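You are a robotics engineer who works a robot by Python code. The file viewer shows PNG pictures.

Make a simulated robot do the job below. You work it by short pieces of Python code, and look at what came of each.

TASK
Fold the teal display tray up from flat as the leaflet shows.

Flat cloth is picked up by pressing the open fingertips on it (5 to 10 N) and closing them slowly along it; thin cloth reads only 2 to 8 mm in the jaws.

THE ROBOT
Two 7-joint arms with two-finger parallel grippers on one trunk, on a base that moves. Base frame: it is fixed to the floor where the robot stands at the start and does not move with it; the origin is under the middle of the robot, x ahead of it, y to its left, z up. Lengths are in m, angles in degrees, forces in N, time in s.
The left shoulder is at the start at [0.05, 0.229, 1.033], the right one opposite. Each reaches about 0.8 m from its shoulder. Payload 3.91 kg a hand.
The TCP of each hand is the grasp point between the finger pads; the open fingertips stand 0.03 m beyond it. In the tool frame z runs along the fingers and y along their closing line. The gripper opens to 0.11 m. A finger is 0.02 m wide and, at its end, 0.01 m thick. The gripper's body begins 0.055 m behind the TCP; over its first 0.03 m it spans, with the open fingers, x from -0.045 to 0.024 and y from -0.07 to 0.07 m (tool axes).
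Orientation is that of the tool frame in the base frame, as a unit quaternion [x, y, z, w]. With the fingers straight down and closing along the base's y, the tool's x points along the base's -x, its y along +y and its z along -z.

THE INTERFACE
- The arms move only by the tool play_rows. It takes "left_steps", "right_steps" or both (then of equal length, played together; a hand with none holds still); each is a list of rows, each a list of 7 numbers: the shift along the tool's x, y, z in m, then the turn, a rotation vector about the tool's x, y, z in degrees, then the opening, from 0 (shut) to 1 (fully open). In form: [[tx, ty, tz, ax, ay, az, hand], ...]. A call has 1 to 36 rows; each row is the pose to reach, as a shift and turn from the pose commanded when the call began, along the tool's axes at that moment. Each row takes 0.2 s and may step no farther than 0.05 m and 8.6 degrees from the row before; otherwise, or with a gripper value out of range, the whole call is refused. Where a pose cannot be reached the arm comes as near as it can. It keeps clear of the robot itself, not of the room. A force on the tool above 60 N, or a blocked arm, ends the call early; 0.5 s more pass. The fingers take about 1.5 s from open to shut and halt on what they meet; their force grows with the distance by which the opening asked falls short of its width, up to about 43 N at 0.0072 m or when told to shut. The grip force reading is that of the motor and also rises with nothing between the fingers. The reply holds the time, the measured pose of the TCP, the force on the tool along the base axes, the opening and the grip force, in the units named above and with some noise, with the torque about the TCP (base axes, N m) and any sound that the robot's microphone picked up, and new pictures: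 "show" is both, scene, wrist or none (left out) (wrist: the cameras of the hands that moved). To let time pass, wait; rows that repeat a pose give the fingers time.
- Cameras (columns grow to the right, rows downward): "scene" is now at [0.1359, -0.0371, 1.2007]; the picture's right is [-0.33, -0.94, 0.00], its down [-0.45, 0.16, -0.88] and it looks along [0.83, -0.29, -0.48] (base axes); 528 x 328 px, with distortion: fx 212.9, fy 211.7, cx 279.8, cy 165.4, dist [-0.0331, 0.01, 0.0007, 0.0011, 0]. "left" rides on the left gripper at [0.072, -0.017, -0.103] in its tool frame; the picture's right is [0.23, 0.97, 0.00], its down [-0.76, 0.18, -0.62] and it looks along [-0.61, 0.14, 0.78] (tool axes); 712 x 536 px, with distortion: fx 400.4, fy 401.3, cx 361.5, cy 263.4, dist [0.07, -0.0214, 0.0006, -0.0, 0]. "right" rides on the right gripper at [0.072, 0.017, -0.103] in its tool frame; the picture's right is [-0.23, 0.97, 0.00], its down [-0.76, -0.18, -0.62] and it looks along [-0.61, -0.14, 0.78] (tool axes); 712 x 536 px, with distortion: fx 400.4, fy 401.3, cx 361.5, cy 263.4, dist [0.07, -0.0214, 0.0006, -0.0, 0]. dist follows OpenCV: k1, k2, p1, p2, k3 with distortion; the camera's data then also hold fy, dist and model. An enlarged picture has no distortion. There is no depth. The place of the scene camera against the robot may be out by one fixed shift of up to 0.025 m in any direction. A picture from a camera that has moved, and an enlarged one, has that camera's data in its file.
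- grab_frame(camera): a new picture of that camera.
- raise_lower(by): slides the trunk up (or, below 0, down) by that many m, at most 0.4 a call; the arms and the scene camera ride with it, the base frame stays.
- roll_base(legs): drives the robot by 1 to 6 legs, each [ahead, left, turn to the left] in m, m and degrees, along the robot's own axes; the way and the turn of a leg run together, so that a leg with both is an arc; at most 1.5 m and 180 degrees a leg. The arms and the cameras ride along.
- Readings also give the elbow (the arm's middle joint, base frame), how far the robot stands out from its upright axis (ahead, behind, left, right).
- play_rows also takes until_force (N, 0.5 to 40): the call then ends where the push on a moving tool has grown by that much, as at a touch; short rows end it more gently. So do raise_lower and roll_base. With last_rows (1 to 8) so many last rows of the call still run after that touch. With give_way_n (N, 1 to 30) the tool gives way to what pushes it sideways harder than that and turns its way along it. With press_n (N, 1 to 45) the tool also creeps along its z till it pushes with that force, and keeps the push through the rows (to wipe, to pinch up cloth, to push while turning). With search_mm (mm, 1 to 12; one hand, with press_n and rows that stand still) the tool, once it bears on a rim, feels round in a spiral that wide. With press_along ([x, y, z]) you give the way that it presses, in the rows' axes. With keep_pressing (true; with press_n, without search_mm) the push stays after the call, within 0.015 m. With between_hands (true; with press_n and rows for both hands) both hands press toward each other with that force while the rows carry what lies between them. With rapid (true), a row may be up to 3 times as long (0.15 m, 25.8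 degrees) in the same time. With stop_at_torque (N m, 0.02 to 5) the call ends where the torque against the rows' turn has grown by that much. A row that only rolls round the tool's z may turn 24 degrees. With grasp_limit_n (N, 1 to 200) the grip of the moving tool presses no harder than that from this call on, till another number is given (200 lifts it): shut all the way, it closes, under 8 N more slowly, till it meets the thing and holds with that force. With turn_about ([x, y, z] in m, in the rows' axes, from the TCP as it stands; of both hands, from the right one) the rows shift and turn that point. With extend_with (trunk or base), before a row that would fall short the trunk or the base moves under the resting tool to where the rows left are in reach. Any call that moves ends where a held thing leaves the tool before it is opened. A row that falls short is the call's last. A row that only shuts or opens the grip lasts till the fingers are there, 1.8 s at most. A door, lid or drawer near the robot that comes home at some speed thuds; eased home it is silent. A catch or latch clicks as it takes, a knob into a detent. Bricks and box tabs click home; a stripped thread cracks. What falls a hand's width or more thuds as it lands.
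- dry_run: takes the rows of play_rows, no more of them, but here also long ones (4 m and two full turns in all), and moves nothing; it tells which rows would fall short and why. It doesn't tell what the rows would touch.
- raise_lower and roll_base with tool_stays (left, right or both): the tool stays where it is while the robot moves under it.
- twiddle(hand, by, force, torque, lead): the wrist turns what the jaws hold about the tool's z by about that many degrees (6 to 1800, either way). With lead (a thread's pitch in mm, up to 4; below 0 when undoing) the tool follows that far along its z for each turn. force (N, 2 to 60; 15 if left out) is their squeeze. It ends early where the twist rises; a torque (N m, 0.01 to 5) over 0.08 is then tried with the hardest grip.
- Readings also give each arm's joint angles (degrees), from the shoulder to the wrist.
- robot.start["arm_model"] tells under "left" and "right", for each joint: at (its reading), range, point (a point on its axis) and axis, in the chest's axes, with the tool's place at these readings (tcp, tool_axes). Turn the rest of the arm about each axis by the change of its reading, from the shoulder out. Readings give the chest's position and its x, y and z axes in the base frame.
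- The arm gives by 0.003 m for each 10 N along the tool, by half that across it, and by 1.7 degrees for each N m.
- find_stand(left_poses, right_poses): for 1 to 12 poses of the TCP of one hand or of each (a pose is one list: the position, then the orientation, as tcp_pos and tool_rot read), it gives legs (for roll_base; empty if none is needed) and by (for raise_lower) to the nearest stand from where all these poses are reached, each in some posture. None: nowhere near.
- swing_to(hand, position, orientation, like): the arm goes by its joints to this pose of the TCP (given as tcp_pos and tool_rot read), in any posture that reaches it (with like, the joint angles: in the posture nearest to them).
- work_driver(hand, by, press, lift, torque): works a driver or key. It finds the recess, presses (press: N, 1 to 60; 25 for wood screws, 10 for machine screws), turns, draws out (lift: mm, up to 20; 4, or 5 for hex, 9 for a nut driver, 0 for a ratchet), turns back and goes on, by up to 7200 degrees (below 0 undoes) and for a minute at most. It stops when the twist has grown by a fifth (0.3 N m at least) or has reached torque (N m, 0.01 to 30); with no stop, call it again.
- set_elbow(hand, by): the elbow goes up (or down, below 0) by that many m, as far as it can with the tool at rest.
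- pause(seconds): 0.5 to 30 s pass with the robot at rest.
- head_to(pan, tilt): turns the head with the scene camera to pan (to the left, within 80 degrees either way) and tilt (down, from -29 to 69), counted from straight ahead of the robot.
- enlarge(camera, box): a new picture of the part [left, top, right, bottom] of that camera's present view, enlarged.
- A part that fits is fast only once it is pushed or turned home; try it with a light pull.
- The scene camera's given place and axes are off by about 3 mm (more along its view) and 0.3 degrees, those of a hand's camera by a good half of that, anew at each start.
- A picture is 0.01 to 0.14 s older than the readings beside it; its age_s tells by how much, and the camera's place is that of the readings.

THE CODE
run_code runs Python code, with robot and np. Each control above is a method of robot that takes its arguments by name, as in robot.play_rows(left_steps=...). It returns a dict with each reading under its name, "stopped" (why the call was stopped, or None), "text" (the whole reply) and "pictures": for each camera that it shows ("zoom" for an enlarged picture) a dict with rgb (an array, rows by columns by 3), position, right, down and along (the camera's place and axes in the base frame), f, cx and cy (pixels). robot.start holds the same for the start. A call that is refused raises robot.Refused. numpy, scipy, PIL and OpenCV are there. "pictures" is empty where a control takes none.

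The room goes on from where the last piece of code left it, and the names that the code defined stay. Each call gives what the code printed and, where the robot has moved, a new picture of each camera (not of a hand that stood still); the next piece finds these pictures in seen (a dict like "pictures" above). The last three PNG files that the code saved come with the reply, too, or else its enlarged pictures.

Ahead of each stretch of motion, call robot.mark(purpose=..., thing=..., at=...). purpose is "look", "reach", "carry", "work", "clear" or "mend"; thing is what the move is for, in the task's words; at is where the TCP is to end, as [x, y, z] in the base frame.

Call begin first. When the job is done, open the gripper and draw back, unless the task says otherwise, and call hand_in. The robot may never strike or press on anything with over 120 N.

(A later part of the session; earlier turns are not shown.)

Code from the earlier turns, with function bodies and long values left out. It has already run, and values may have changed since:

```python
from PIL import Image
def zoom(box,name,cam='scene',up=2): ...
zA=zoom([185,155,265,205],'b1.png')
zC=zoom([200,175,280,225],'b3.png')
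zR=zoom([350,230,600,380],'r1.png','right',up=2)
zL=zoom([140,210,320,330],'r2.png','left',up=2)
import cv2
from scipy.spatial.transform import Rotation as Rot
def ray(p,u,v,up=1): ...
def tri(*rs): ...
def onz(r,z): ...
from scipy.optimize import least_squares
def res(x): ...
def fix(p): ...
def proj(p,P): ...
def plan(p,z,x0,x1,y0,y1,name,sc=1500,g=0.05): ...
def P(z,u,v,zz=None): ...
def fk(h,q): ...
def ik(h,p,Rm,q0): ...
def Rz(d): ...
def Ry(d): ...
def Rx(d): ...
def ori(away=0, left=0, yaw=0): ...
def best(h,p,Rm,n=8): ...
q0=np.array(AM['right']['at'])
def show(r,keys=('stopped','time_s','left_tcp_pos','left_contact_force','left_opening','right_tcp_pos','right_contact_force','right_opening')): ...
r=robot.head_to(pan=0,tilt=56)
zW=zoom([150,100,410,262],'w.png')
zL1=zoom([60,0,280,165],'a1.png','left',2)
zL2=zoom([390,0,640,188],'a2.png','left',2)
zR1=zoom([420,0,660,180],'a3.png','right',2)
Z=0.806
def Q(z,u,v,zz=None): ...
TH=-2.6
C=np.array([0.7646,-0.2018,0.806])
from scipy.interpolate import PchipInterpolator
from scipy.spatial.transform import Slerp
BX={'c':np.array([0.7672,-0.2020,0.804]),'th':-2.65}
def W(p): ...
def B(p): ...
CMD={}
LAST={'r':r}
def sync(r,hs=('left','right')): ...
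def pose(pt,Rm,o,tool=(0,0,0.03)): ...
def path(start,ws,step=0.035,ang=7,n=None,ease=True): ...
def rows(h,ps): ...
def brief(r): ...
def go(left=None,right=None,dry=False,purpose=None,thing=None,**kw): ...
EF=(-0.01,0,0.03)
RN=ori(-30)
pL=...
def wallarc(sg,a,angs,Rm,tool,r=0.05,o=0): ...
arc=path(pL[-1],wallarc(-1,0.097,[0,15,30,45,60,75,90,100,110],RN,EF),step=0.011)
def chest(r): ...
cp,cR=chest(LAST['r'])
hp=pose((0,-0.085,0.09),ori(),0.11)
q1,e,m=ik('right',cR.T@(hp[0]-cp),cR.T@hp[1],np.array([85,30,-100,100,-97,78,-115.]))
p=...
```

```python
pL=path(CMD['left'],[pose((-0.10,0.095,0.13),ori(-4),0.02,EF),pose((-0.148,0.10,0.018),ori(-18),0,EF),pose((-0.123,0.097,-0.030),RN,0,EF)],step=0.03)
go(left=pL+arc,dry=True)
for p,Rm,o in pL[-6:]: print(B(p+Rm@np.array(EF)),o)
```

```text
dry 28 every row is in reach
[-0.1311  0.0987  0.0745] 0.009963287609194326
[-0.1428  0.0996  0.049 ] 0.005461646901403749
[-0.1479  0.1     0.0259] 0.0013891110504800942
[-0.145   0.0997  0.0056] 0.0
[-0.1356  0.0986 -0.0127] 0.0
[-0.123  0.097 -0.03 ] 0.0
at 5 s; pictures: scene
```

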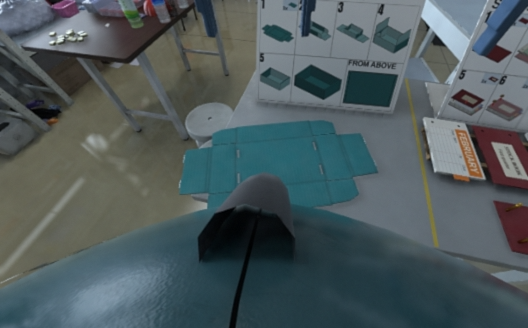

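```python
r=go(left=pL,purpose='reach',thing='near long wall of the tray')
robot.mark(purpose='reach',thing='floor of the tray, to hold it down',at=[float(x) for x in hp[0]])
r=robot.swing_to(hand='right',position=[float(x) for x in hp[0]],orientation=[float(x) for x in Rot.from_matrix(hp[1]).as_quat()],like=[float(x) for x in q1]);brief(r)
CMD['right']=hp;LAST['r']=r
```

```text
t 8.7 stopped: None
  left tip(box) [-0.1315  0.0959 -0.0351] F [-0.1, -0.2, 0.1] T [0.0, 0.01, -0.01] open 0.0002 grip 32.9 q [80.0, 14.2, -126.9, 135.4, -146.0, 94.4, -39.7]
  right tip(box) [-0.0825 -0.3126  0.3006] F [-0.5, 0.1, -0.8] T [0.01, 0.02, 0.0] open 0.1102 grip 0.0 q [-15.6, 129.5, 29.9, 106.4, -51.2, 87.6, -148.5]
  | left joints allow a turn about the tool's z of: [160.0, -240.0]
t 13.1 stopped: None
  left tip(box) [-0.1322  0.0963 -0.034 ] F [-0.9, 0.4, -0.2] T [0.0, 0.0, 0.04] open 0.0002 grip 32.8 q [80.1, 14.2, -126.7, 135.6, -145.8, 94.4, -39.7]
  right tip(box) [-0.0002 -0.0858  0.0892] F [0.4, -0.1, -0.1] T [0.04, 0.03, -0.01] open 0.1102 grip 0.0 q [95.5, 28.7, -99.9, 102.1, -86.8, 82.0, -114.3]
at 13 s; pictures: scene, right, left
```

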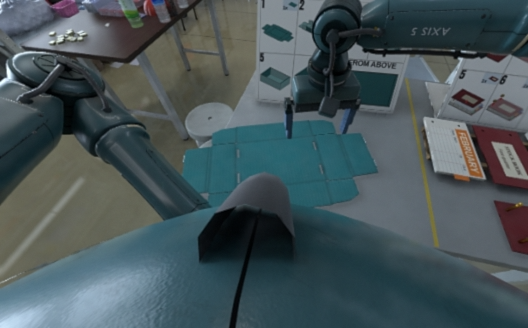

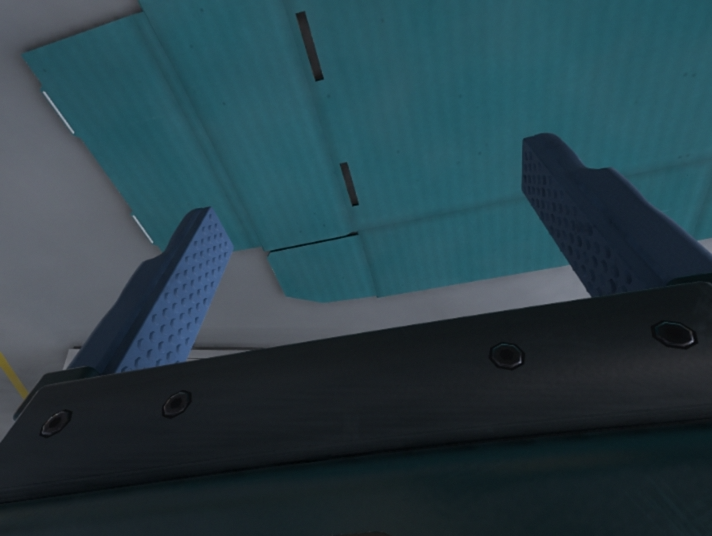

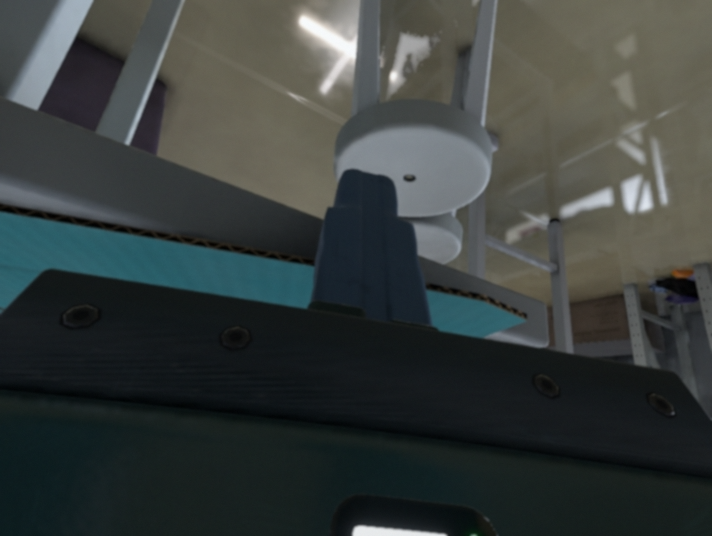

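```python
r=go(right=path(CMD['right'],[pose((0,-0.085,0.006),ori(),0.11)],step=0.025),purpose='reach',thing='floor of the tray, to hold it down')
r=go(right=path(CMD['right'],[pose((0,-0.085,0.004),ori(),0.11)],n=3),press_n=12,keep_pressing=True,purpose='work',thing='floor of the tray, to hold it down')
```

```text
t 14.3 stopped: None
  left tip(box) [-0.1321  0.0965 -0.0341] F [-0.4, -0.1, 0.1] T [0.03, -0.01, 0.0] open 0.0002 grip 33.4 q [80.1, 14.2, -126.7, 135.6, -145.8, 94.4, -39.7]
  right tip(box) [ 0.0006 -0.0856  0.0061] F [0.3, 0.1, -0.5] T [0.03, 0.0, 0.03] open 0.1102 grip 0.1 q [87.0, 27.1, -104.5, 99.0, -95.3, 74.7, -114.0]
  | right joints allow a turn about the tool's z of: [290.0, -50.0]
t 15.1 stopped: None
  left tip(box) [-0.1318  0.096  -0.0352] F [0.5, -0.1, -0.8] T [-0.01, -0.01, -0.01] open 0.0002 grip 33.9 q [80.1, 14.2, -126.8, 135.6, -145.9, 94.3, -39.7]
  right tip(box) [ 0.0002 -0.0847 -0.0013] F [-2.8, -2.3, 17.3] T [-0.07, 0.11, 0.03] open 0.1102 grip 0.1 q [86.1, 26.8, -104.9, 98.4, -96.2, 74.0, -114.1]
  | right joints allow a turn about the tool's z of: [290.0, -50.0]
at 15 s; pictures: scene, right
```

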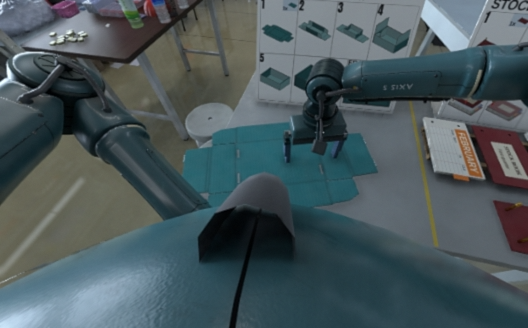

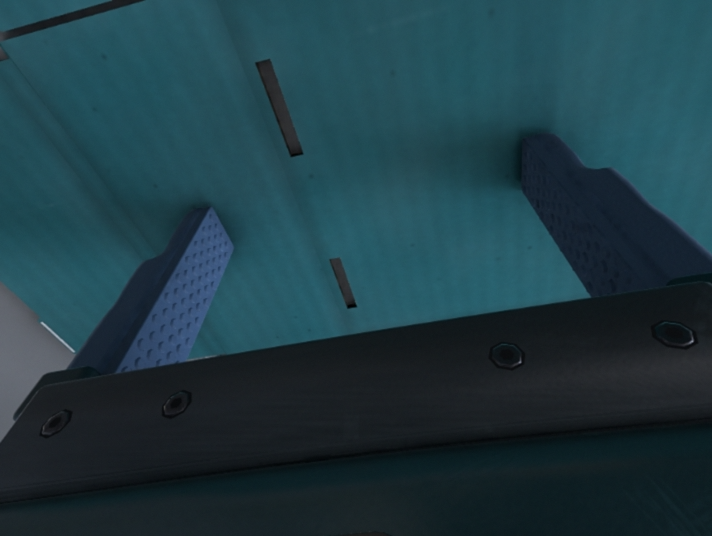

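```python
arc=path(CMD['left'],wallarc(-1,0.097,[0,15,30,45,60,75],RN,EF),step=0.010)
r=go(left=arc,purpose='work',thing='near long wall, fold up')
zW=zoom([170,100,390,236],'w.png')
```

```text
t 17.8 stopped: None
  left tip(box) [-0.0955  0.0982  0.043 ] F [-2.5, 1.2, -2.8] T [0.01, 0.15, 0.0] open 0.0002 grip 33.4 q [91.6, 21.7, -115.6, 140.4, -131.5, 92.5, -48.8]
  right tip(box) [ 0.0021 -0.0832 -0.0018] F [2.7, 0.9, 10.8] T [0.08, -0.03, -0.46] open 0.1101 grip 0.0 q [86.0, 26.9, -104.7, 98.3, -96.2, 73.7, -113.4]
  | left joints allow a turn about the tool's z of: [160.0, -250.0]
at 18 s; pictures: scene, left, w.png
```

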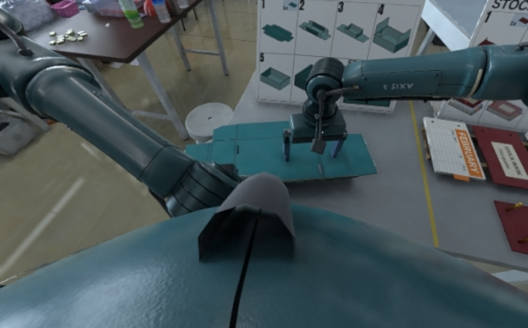

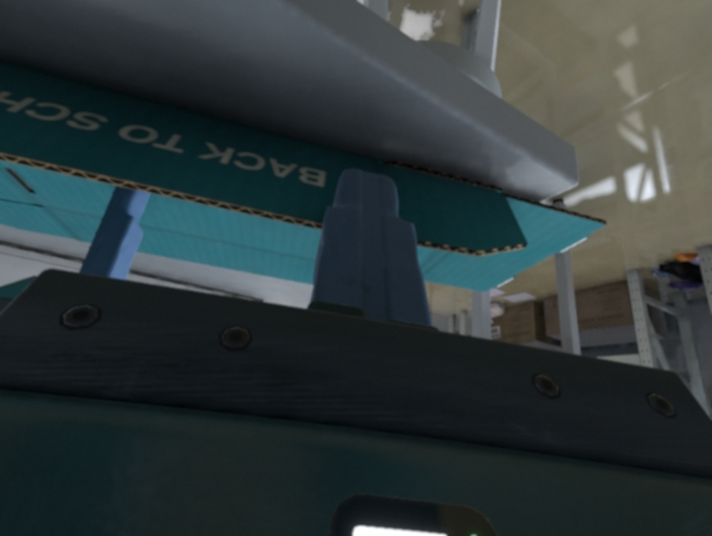

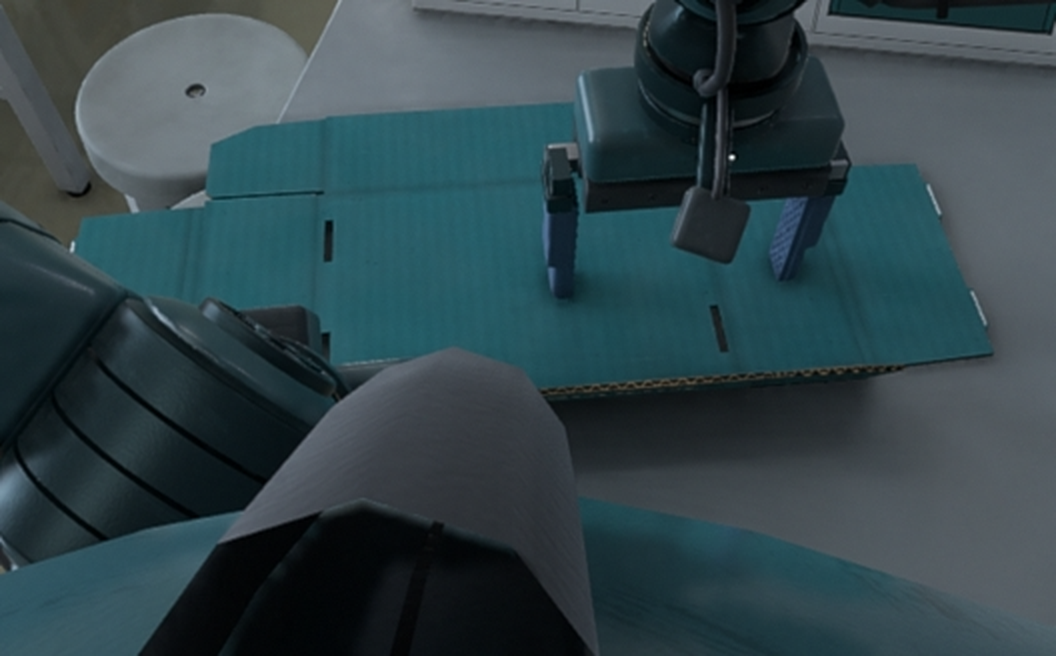

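```python
arc=path(CMD['left'],wallarc(-1,0.097,[90,102,114],RN,EF),step=0.009)
r=go(left=arc,purpose='work',thing='near long wall, fold up')
zW0=zoom([250,120,390,207],'w0.png')
r=go(left=path(CMD['left'],[pose((-0.072,0.098,0.05),ori(-27),0,EF),pose((-0.092,0.10,0.062),ori(-20),0,EF),pose((-0.085,0.105,0.09),ori(-10),0,EF)],step=0.014),purpose='clear',thing='near long wall')
zW=zoom([250,120,390,207],'w.png')
```

```text
t 19.1 stopped: None
  left tip(box) [-0.0616  0.0974  0.041 ] F [-4.9, 1.8, 0.3] T [0.0, 0.08, 0.01] open 0.0002 grip 33.4 q [93.1, 25.1, -115.9, 135.7, -131.5, 87.3, -55.3]
  right tip(box) [ 0.0018 -0.0844 -0.0019] F [3.3, -0.7, 10.5] T [-0.08, 0.02, -0.31] open 0.1102 grip 0.1 q [86.1, 26.8, -104.9, 98.2, -96.3, 73.9, -113.6]
  | left joints allow a turn about the tool's z of: [150.0, -260.0]
t 20.9 stopped: None
  left tip(box) [-0.0941  0.1052  0.0876] F [-0.6, -0.6, -0.6] T [-0.01, 0.01, -0.02] open 0.0002 grip 33.5 q [97.9, 33.3, -102.4, 134.5, -100.5, 82.6, -70.8]
  right tip(box) [ 0.0016 -0.0845 -0.0019] F [1.7, -1.2, 12.2] T [-0.11, 0.0, -0.16] open 0.1101 grip 0.1 q [86.1, 26.8, -104.9, 98.3, -96.3, 73.9, -113.7]
  | left joints allow a turn about the tool's z of: [100.0, -250.0]
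at 21 s; pictures: scene, left, w0.png, w.png
```

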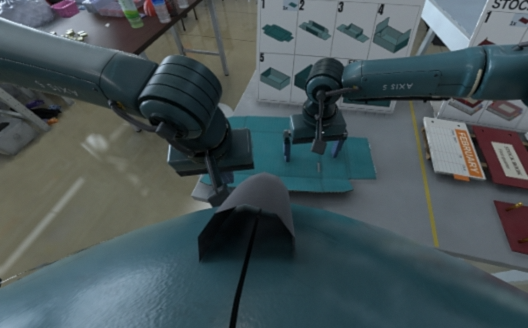

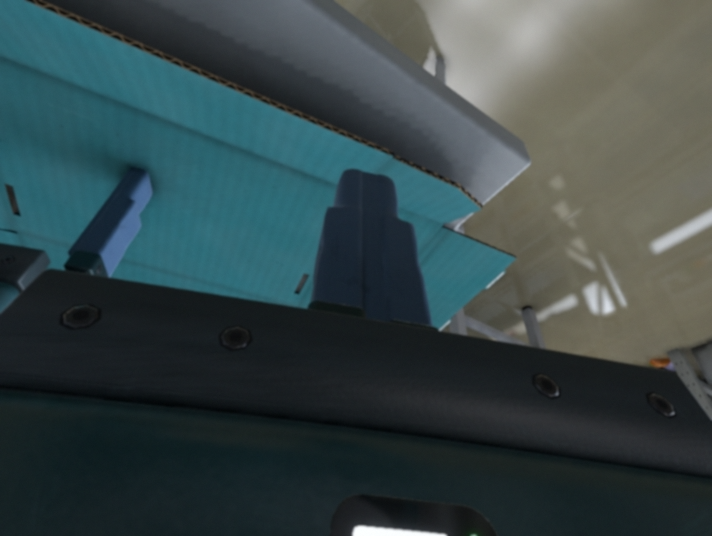

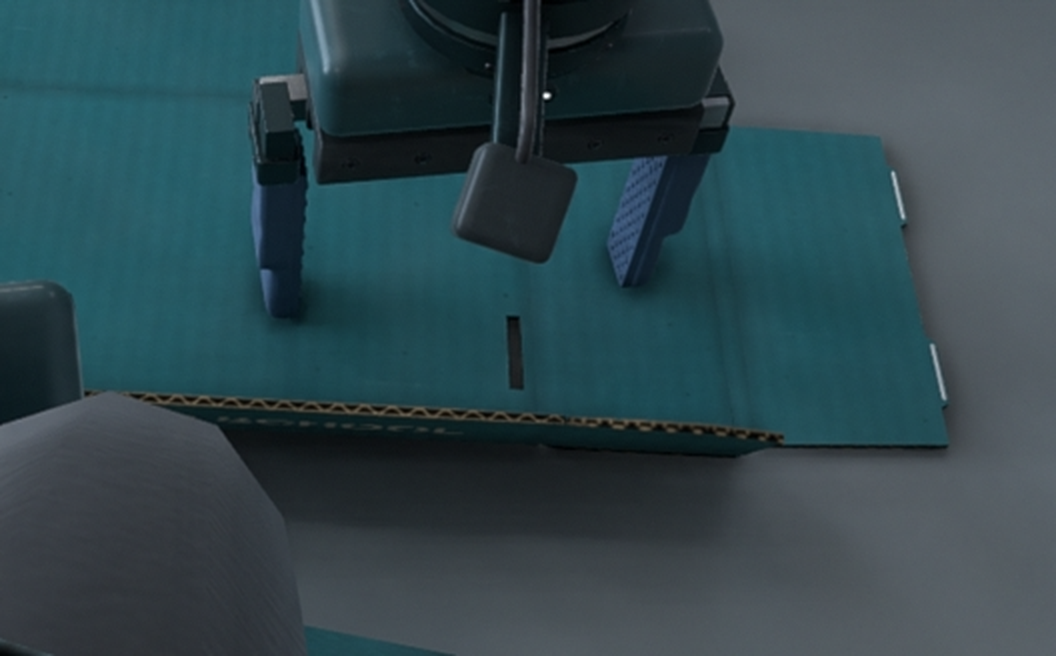

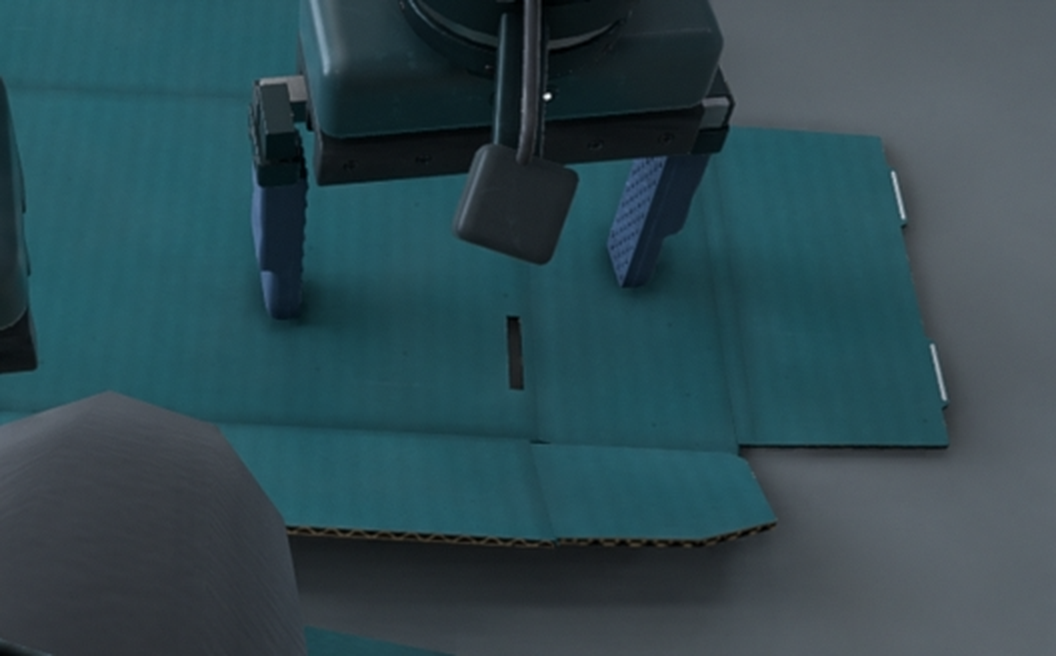

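```python
LW,HW,LE,EAR,AE,HE,TS,HI=0.072,0.0615,0.105,0.066,0.107,0.063,0.007,0.0615
def model(s):
    "named points and outlines in the base frame; s: x,y,th, N,F walls, eNL.. ears, L,R end walls, tL,iL,tR,iR"
    g=lambda k:np.radians(s.get(k,0));pts={};polys=[]
    for n,sg in(('N',-1),('F',1)):
        u=np.array([sg*np.cos(g(n)),0,np.sin(g(n))]);nn=np.array([-sg*np.sin(g(n)),0,np.cos(g(n))])
        for e,se in(('L',1),('R',-1)):
            o=np.array([sg*LW,se*LE,0]);pts['cut'+n+e]=o;pts['wall'+n+e]=o+HW*u
            a=g('e'+n+e);v=np.array([0,se,0])*np.cos(a)+nn*np.sin(a)
            pts['ear0'+n+e]=o+0.002*u+(EAR-0.004)*v;pts['ear1'+n+e]=o+0.006*u+EAR*v;pts['ear2'+n+e]=o+0.044*u+EAR*v;pts['ear3'+n+e]=o+0.057*u+0.042*v
            polys.append(['cut'+n+e,'ear0'+n+e,'ear1'+n+e,'ear2'+n+e,'ear3'+n+e,'wall'+n+e])
            for k,(b,a_) in {'ii':(0.0228,0.099),'io':(0.0228,0.1033),'oo':(0.0523,0.1033),'oi':(0.0523,0.099)}.items(): pts['slot'+n+e+k]=np.array([sg*b,se*a_,0])
            polys.append(['slot'+n+e+k for k in('ii','io','oo','oi')])
        polys.append(['cut'+n+'L','wall'+n+'L','wall'+n+'R','cut'+n+'R'])
    for e,se in(('L',1),('R',-1)):
        d=lambda a:np.array([0,se*np.cos(a),np.sin(a)])
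        a0=g(e);a1=a0+g('t'+e);a2=a1+g('i'+e)
        for n,sg in(('N',-1),('F',1)):
            o=np.array([0,se*AE,0]);x=np.array([sg,0,0])
            pts['end0'+n+e]=o+0.0715*x;pts['end1'+n+e]=o+HE*d(a0)+0.0715*x
            pts['top'+n+e]=o+HE*d(a0)+TS*d(a1)+0.066*x;pts['inner'+n+e]=pts['top'+n+e]+HI*d(a2)
            pts['tab'+n+e]=o+HE*d(a0)+TS*d(a1)+(HI+0.0015)*d(a2)+0.0375*x
        polys+=[['end0N'+e,'end1N'+e,'end1F'+e,'end0F'+e],['topN'+e,'innerN'+e,'innerF'+e,'topF'+e]]
    Rm=Rz(s['th'])@Rx(s.get('rx',0))@Ry(s.get('ry',0));c=np.array([s['x'],s['y'],s.get('z',0.804)])
    return {k:c+Rm@v for k,v in pts.items()},polys
def fit(s,free,obs,up=2):
    def r(x):
        t=dict(s);t.update(zip(free,x));pts,_=model(t);o=[]
        for p,d in obs:
            for k,uv in d.items():
                oo,dd=ray(p,*uv,1 if 'dist' in p else up)
                if '-' in k:
                    a,b=[pts[j] for j in k.split('-')[:2]];n=np.cross(b-a,dd);o.append((a-oo)@n/np.linalg.norm(n)*1000)
                else: o+=list(np.cross(pts[k]-oo,dd)*1000)
        return o
    q=least_squares(r,[s.get(k,0) for k in free],x_scale=[0.001 if k in'xyz' else 1 for k in free])
    t=dict(s);t.update(zip(free,[float(v) for v in q.x]));print({k:round(t[k],4) for k in free},'rms mm',round(float(np.sqrt(np.mean(q.fun**2))),2));return t
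def over(p,s,name,up=2):
    pts,polys=model(s);im=np.array(Image.fromarray(p['rgb']).resize((p['rgb'].shape[1]*up,p['rgb'].shape[0]*up),Image.LANCZOS))
    im=np.clip(255*(im/255.)**0.75,0,255).astype(np.uint8)
    for pl in polys:
        for a,b in zip(pl,pl[1:]+pl[:1]):
            X=pts[a]+np.linspace(0,1,14)[:,None]*(pts[b]-pts[a]);d=X-p['position'];X=X[d@p['along']>0.55*np.linalg.norm(d,axis=1)]
            if len(X)>1: cv2.polylines(im,[np.round(((proj(p,X)+0.5)*up-0.5)*16).astype(np.int32)],False,(255,60,60),1,cv2.LINE_AA,4)
    Image.fromarray(im).save(name)
S={'x':0.7672,'y':-0.2020,'th':-2.65}
S=fit(dict(S,N=45),['x','y','th','N'],[(fix(zW),{'innerNR':(947,444),'innerFR':(879,137),'slotNRii':(507,316),'slotNRoo':(524,389),'cutNR':(532,441),'wallNR':(554,541),'ear2NR':(775,521)}),(seen['left'],{'innerNL':(515,257),'ear2NL':(482,207)})])
fit(S,['N'],[(fix(zW0),{'wallNR':(563,415),'ear2NR':(783,434)})])
zW=zoom([170,100,390,236],'w.png');over(fix(zW),S,'w.png');over(seen['left'],S,'o2.png',1)
```

```text
{'x': 0.7913, 'y': -0.2086, 'th': -13.08, 'N': 31.6675} rms mm 0.44
{'N': 65.9952} rms mm 0.35
at 21 s; pictures: w.png, o2.png
```

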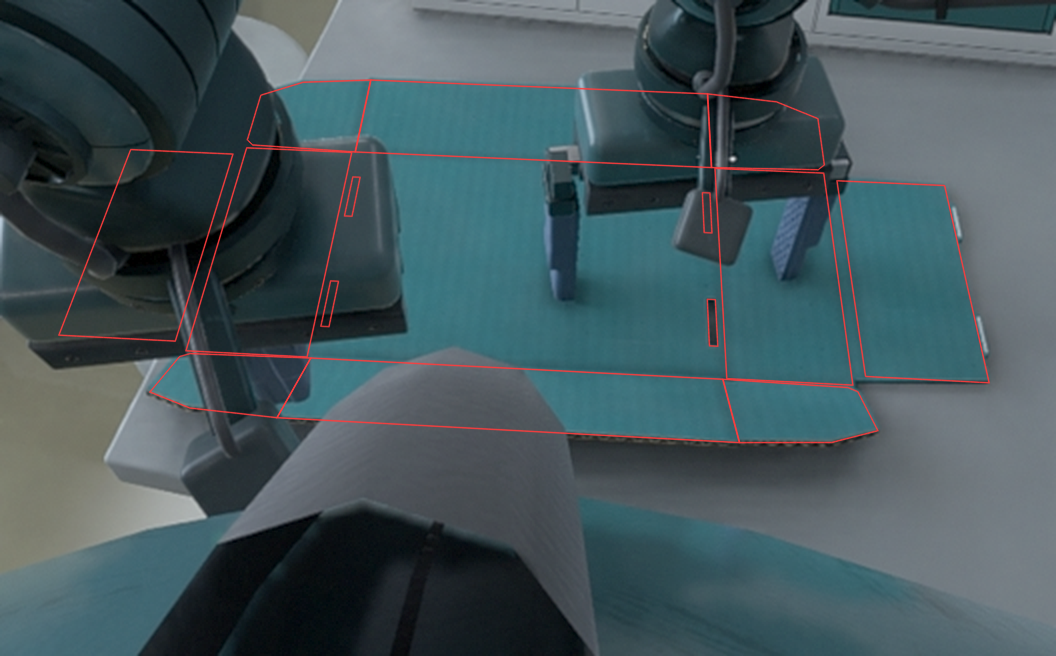

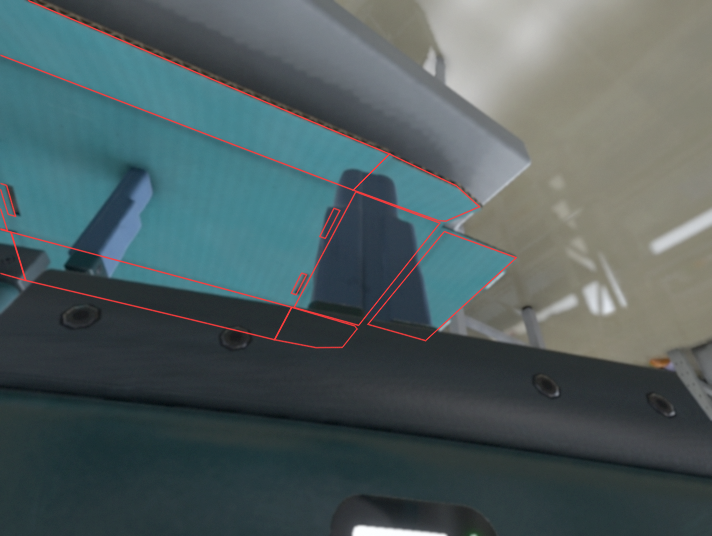

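```python
def setbox(S): BX['c']=np.array([S['x'],S['y'],0.804]);BX['th']=S['th']
setbox(S)
sync(LAST['r'],['right'])
t0=B(CMD['right'][0]+0.03*CMD['right'][1][:,2]);print(t0)
pR=path(CMD['right'],[(CMD['right'][0]+[0,0,0.006],CMD['right'][1],0.11),pose((0,-0.07,0.005),ori(),0.11)],step=0.006,ang=4,n=7)
pL=path(CMD['left'],[pose((-0.138,0.08,0.04),ori(-22),0,EF),pose((-0.125,0.075,0.017),RN,0,EF)],n=7)
arc=path(pL[-1],wallarc(-1,0.075,[35,50,65,80,95,110,127],RN,EF),step=0.010)
go(left=pL+arc,right=pR,dry=True)
print(LAST['r'].keys())
```

```text
[-0.008  -0.0818 -0.0019]
dry 18 every row is in reach
dict_keys(['stopped', 'text', 'time_s', 'left_tcp_pos', 'left_tool_rot', 'left_contact_force', 'left_wrist_torque', 'left_opening', 'left_grasp_force', 'left_joint angles', 'left_elbow', 'right_tcp_pos', 'right_tool_rot', 'right_contact_force', 'right_still pressing with', 'right_wrist_torque', 'right_opening', 'right_grasp_force', 'right_joint angles', 'right_elbow', "left joints allow a turn about the tool's z of", 'trunk travel left (down, up)', 'robot x, y, heading', 'stands out', 'chest position', 'chest axes', 'head pan, tilt', 'pictures'])
at 21 s; pictures: scene
```

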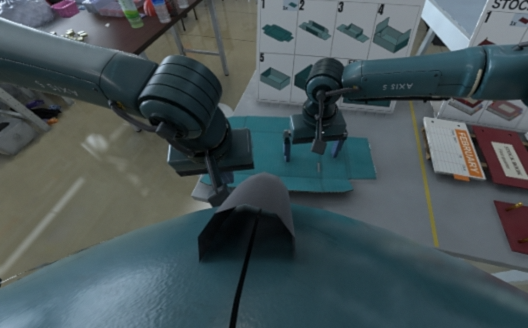

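```python
def sync(r,hs=('left','right')):
    for h in hs:
        Rm=Rot.from_quat(r[h+'_tool_rot']).as_matrix();F=Rm.T@np.array(r[h+'_contact_force'])
        CMD[h]=(np.array(r[h+'_tcp_pos'])-Rm@(F*[0.00015,0.00015,0.0003]),Rm,CMD[h][2])
sync(LAST['r'],['right'])
pR=path(CMD['right'],[(CMD['right'][0]+[0,0,0.010],CMD['right'][1],0.11),pose((0,-0.07,0.004),ori(),0.11)],step=0.006,ang=4,n=7)
r=go(left=pL,right=pR,purpose='mend',thing='near long wall and hold on the floor')
r=go(right=[CMD['right']]*3,press_n=25,keep_pressing=True,purpose='work',thing='floor of the tray, to hold it down')
over(fix(robot.enlarge(camera='scene',box=[170,100,390,236])['pictures']['zoom']),S,'w.png')
```

```text
t 22.7 stopped: None
  left tip(box) [-0.1325  0.0748  0.0116] F [-0.6, 0.2, 0.9] T [0.0, 0.01, 0.0] open 0.0002 grip 33.3 q [88.3, 24.0, -120.6, 139.4, -142.2, 86.7, -57.9]
  right tip(box) [-0.001  -0.07    0.0026] F [0.8, 0.7, -0.3] T [0.04, 0.01, 0.02] open 0.1102 grip 0.0 q [86.2, 24.5, -103.5, 95.3, -94.6, 75.4, -105.8]
  | left joints allow a turn about the tool's z of: [150.0, -270.0]
  | right joints allow a turn about the tool's z of: [280.0, -60.0]
t 23.5 stopped: None
  left tip(box) [-0.1337  0.0736  0.0129] F [-0.1, -0.1, -1.0] T [-0.02, -0.03, 0.0] open 0.0002 grip 33.4 q [88.3, 24.1, -120.6, 139.4, -142.3, 86.6, -57.9]
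  right tip(box) [-0.0023 -0.0702 -0.0013] F [-4.1, -4.2, 23.6] T [-0.1, 0.15, 0.0] open 0.1102 grip 0.1 q [85.6, 24.4, -103.7, 95.0, -95.3, 74.9, -105.9]
  | right joints allow a turn about the tool's z of: [280.0, -60.0]
at 24 s; pictures: scene, right, left, w.png
```

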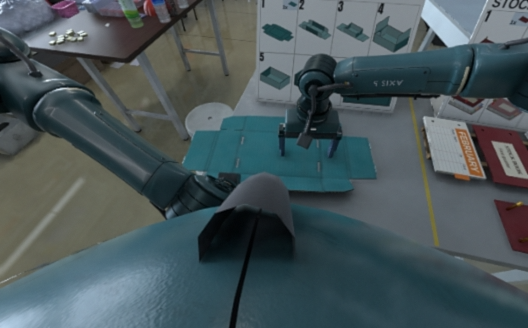

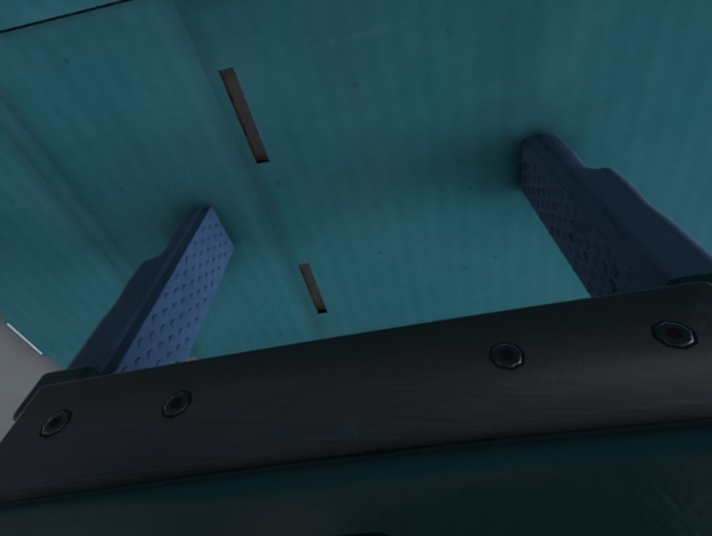

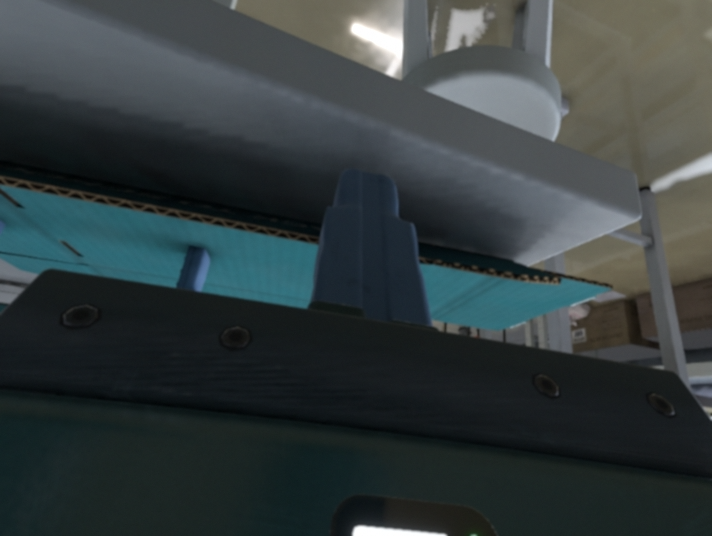

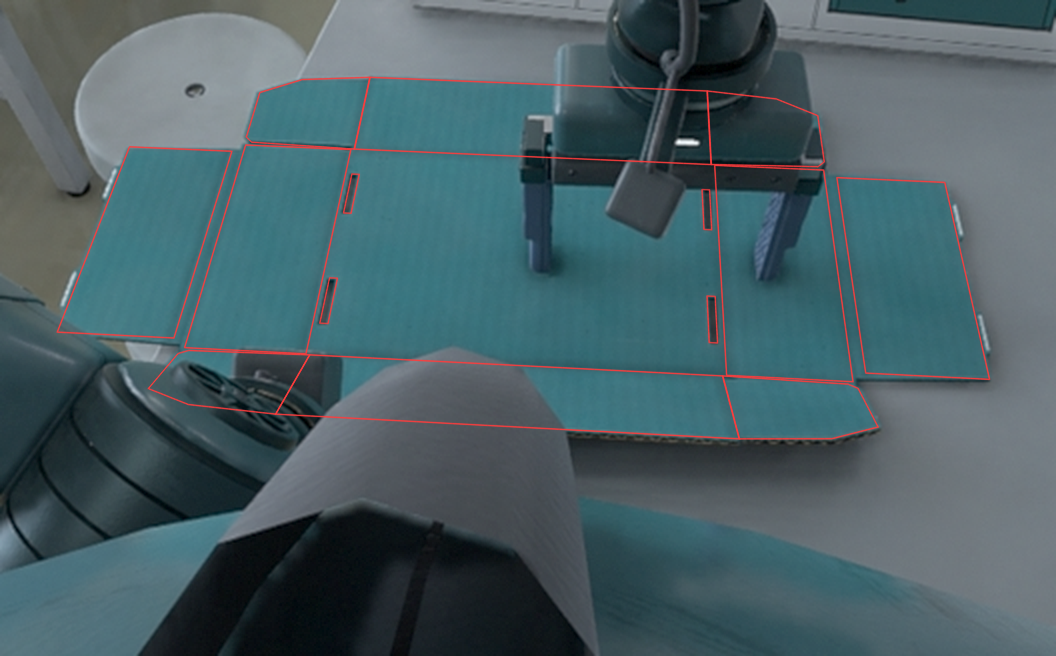

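```python
r=go(left=arc,purpose='work',thing='near long wall, fold up')
zW0=zoom([250,120,390,207],'w0.png');over(fix(zW0),dict(S,N=127),'w0.png')
```

```text
t 26.0 stopped: None
  left tip(box) [-0.0508  0.0753  0.0383] F [-2.5, 0.4, 2.6] T [-0.02, 0.03, 0.01] open 0.0002 grip 33.7 q [94.3, 28.5, -115.6, 128.1, -132.6, 75.9, -72.8]
  right tip(box) [-0.0022 -0.0707 -0.0011] F [-2.5, -2.9, 24.0] T [-0.1, 0.08, -0.31] open 0.1102 grip 0.0 q [85.6, 24.2, -103.7, 94.8, -95.3, 75.0, -105.4]
  | left joints allow a turn about the tool's z of: [130.0, -290.0]
at 26 s; pictures: scene, left, w0.png
```

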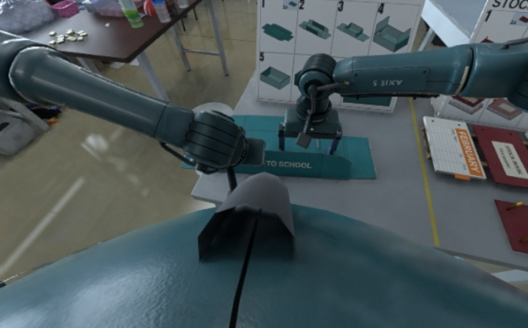

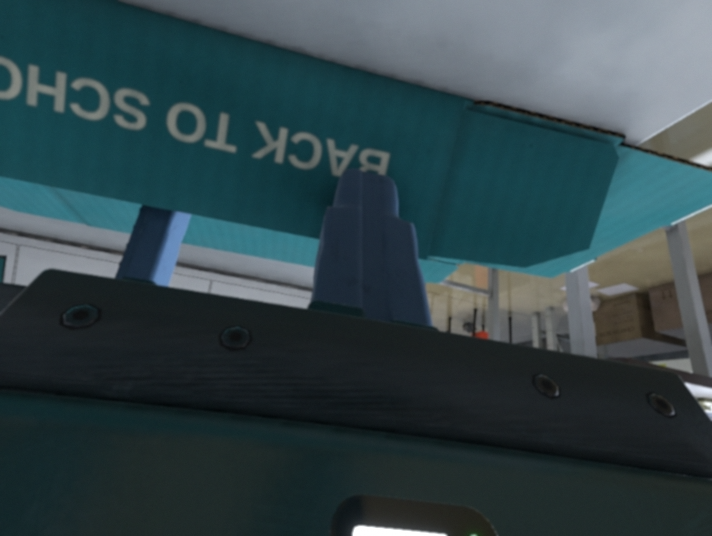

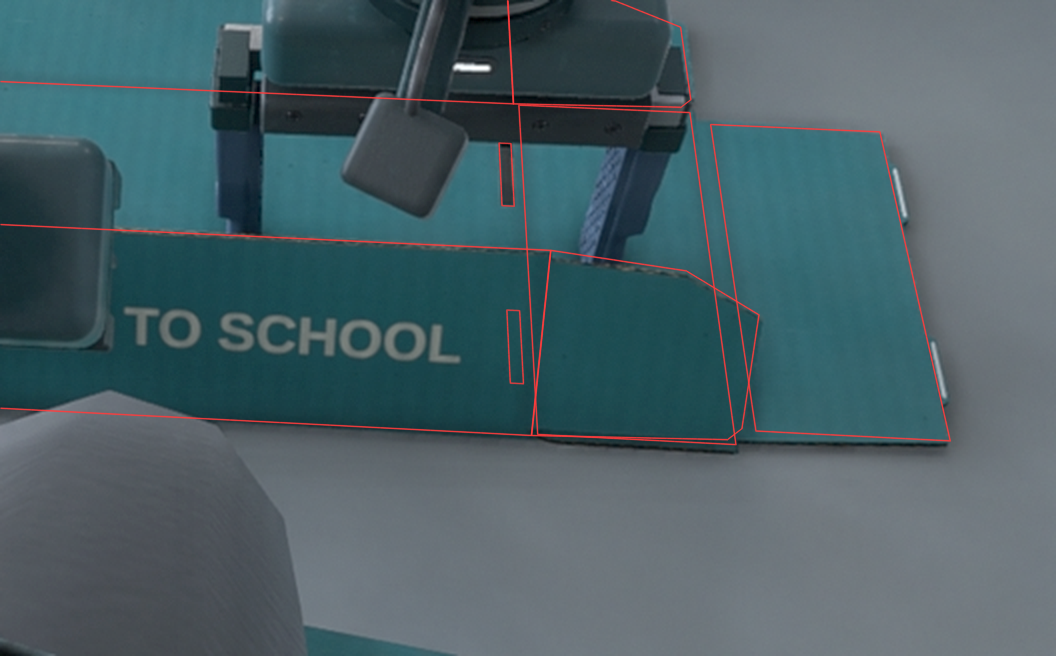

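```python
r=go(left=path(CMD['left'],[pose((-0.060,0.075,0.051),ori(-28),0,EF),pose((-0.079,0.077,0.057),ori(-23),0,EF),pose((-0.084,0.082,0.074),ori(-16),0,EF)],step=0.012),purpose='clear',thing='near long wall')
zW0=zoom([250,120,390,207],'w0.png');over(fix(zW0),dict(S,N=90),'w0.png')
```

```text
t 28.3 stopped: None
  left tip(box) [-0.0939  0.0799  0.0707] F [0.6, -0.2, 0.2] T [-0.01, -0.02, 0.0] open 0.0002 grip 33.8 q [99.5, 31.9, -109.6, 130.2, -109.8, 75.4, -81.3]
  right tip(box) [-0.0022 -0.0707 -0.0011] F [-2.2, -2.1, 26.2] T [-0.11, 0.09, -0.27] open 0.1102 grip 0.0 q [85.3, 24.2, -103.9, 94.5, -95.6, 74.6, -105.5]
  | left joints allow a turn about the tool's z of: [100.0, -270.0]
at 28 s; pictures: scene, left, w0.png
```

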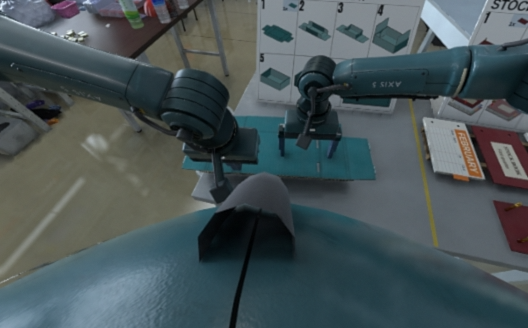

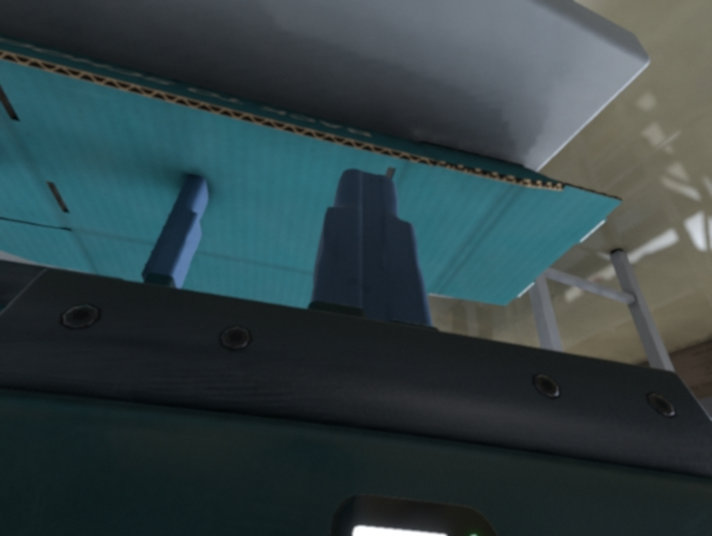

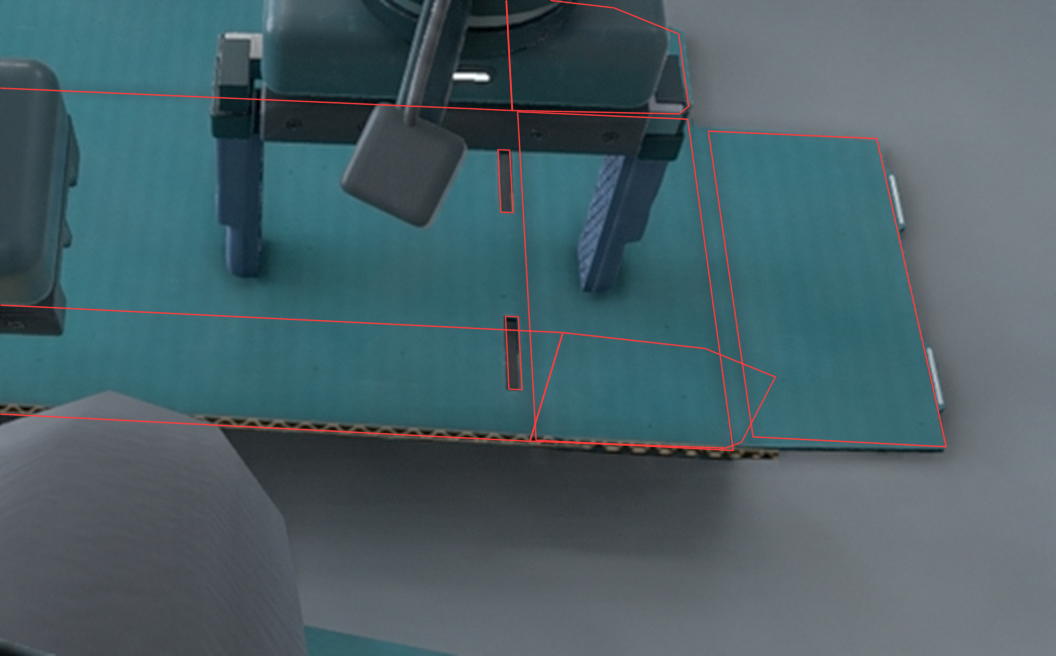

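```python
S=fit(dict(S,N=60),['N'],[(fix(zW0),{'wallNR':(560,438),'ear2NR':(778,451)}),(seen['left'],{'ear2NL':(562,189)})])
over(seen['left'],S,'o2.png',2)
```

```text
{'N': 60.1713} rms mm 0.73
at 28 s; pictures: o2.png
```

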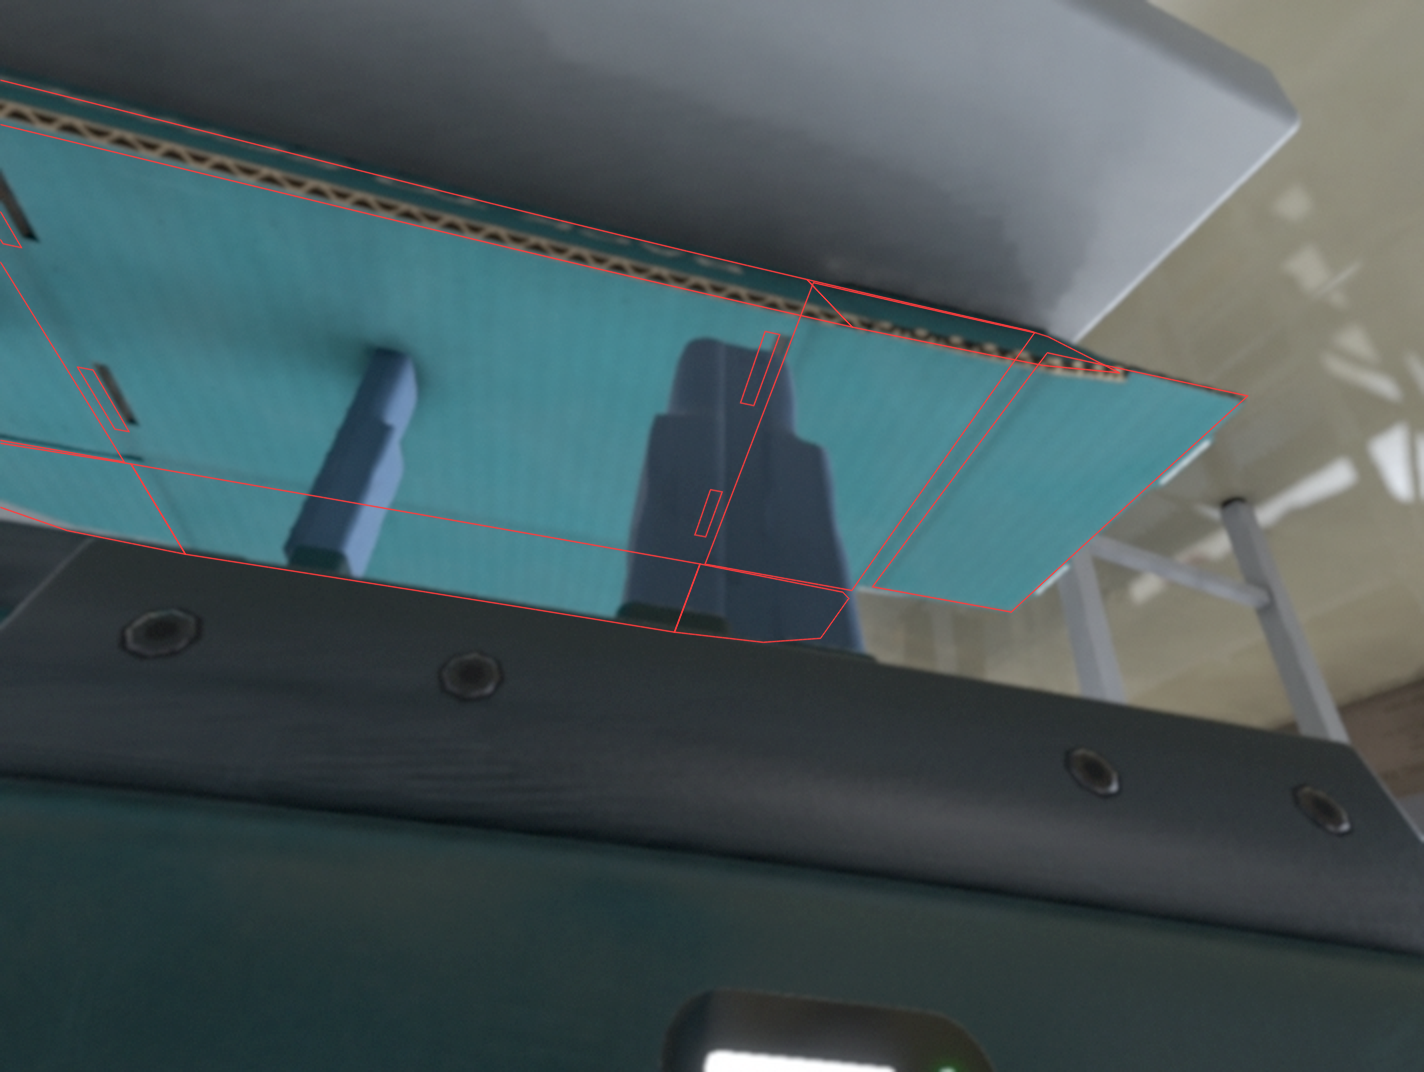

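```python
def reseat(pt,Rm=None,o=0.11,n=6,h='right'):
    sync(LAST['r'],[h]);Rm=ori() if Rm is None else Rm
    e=pose(pt,Rm,o);m=0.8*CMD[h][0]+0.2*e[0];m[2]=e[0][2]+0.002
    return path(CMD[h],[(np.r_[CMD[h][0][:2],e[0][2]-0.002],CMD[h][1],CMD[h][2]),(m,CMD[h][1],CMD[h][2]),e],n=n,step=0.006,ang=4)
pR=reseat((0.014,-0.08,0.004),n=7)
pL=path(CMD['left'],[pose((-0.112,0.09,0.068),ori(-22),0,EF),pose((-0.107,0.095,0.040),ori(-28),0,EF)],n=7,step=0.012)
ws=[wallarc(-1,0.095,[t],ori(l),EF)[0] for t,l in[(62,-28),(80,-26),(100,-22),(120,-17),(135,-13)]]
arc=path(pL[-1],ws,step=0.011)
arc2=path(arc[-1],[wallarc(-1,0.095,[t],ori(l),EF)[0] for t,l in[(150,-9),(162,-5),(173.5,-2)]],step=0.005,ease=False)
go(left=pL+arc+arc2,right=pR,dry=True)
```

```text
dry 23 every row is in reach
at 28 s; pictures: scene
```

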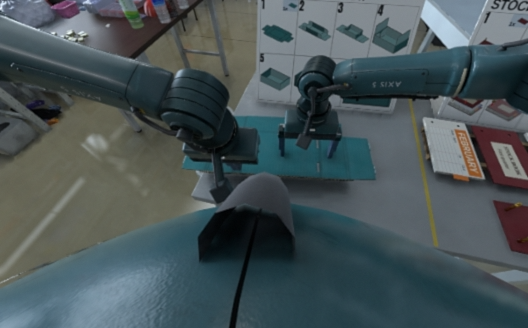

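```python
r=go(left=pL,right=pR,purpose='mend',thing='near long wall and hold on the floor')
r=go(right=[CMD['right']]*3,press_n=25,keep_pressing=True,purpose='work',thing='floor of the tray, to hold it down')
r=go(left=arc,purpose='work',thing='near long wall, crease it over')
r=go(left=arc2,until_force=6,purpose='work',thing='near long wall, crease it over')
zW0=zoom([250,120,390,207],'w0.png');over(fix(zW0),dict(S,N=177),'w0.png')
```

```text
t 30.7 stopped: None
  left tip(box) [-0.115   0.0944  0.0342] F [-0.3, 0.7, 0.5] T [0.01, 0.02, -0.02] open 0.0002 grip 33.1 q [93.5, 31.1, -118.3, 139.8, -135.5, 81.2, -65.5]
  right tip(box) [ 0.0143 -0.0796 -0.0002] F [0.5, 0.8, -0.1] T [0.01, 0.01, -0.01] open 0.1102 grip 0.1 q [85.4, 25.1, -103.5, 92.0, -94.5, 74.8, -109.2]
  | left joints allow a turn about the tool's z of: [140.0, -290.0]
  | right joints allow a turn about the tool's z of: [280.0, -60.0]
t 31.5 stopped: None
  left tip(box) [-0.1153  0.0938  0.0358] F [-0.5, -0.3, 0.7] T [0.04, -0.01, 0.01] open 0.0002 grip 33.6 q [93.4, 31.1, -118.4, 139.7, -135.6, 81.1, -65.5]
  right tip(box) [ 0.0144 -0.0794 -0.0007] F [-6.0, -2.0, 24.0] T [-0.16, 0.13, -0.04] open 0.1102 grip 0.0 q [85.1, 24.9, -103.5, 91.7, -94.8, 74.7, -109.2]
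  | right joints allow a turn about the tool's z of: [280.0, -60.0]
t 33.7 stopped: None
  left tip(box) [-0.0477  0.0955  0.0347] F [-1.8, 3.5, 0.9] T [0.08, 0.02, 0.05] open 0.0002 grip 32.9 q [97.4, 32.1, -113.7, 118.0, -107.1, 68.4, -92.9]
  right tip(box) [ 0.015  -0.0803 -0.0019] F [-4.5, -4.9, 25.4] T [-0.11, 0.07, -0.09] open 0.1102 grip 0.0 q [85.2, 24.9, -103.4, 91.7, -94.8, 74.8, -109.1]
  | left joints allow a turn about the tool's z of: [80.0, -290.0]
t 34.9 stopped: stopped in row 3 (left hand): the force on the tool changed by as much as was asked; the commanded pose now lies on the row's line, as far along as the tool got
  left tip(box) [-0.0431  0.0957  0.0313] F [-2.8, 3.2, 2.3] T [0.05, 0.01, -0.02] open 0.0002 grip 33.1 q [96.8, 31.7, -113.1, 115.3, -103.9, 68.2, -96.1]
  right tip(box) [ 0.015  -0.0803 -0.0019] F [-3.2, -3.6, 25.3] T [-0.11, 0.11, -0.13] open 0.1102 grip 0.1 q [85.2, 24.9, -103.4, 91.7, -94.8, 74.8, -109.1]
  | left joints allow a turn about the tool's z of: [80.0, -290.0]
  | stopped in row 3 (left hand): the force on the tool changed by as much as was asked; the commanded pose now lies on the row's line, as far along as the tool got
at 35 s; pictures: scene, right, left, w0.png
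```

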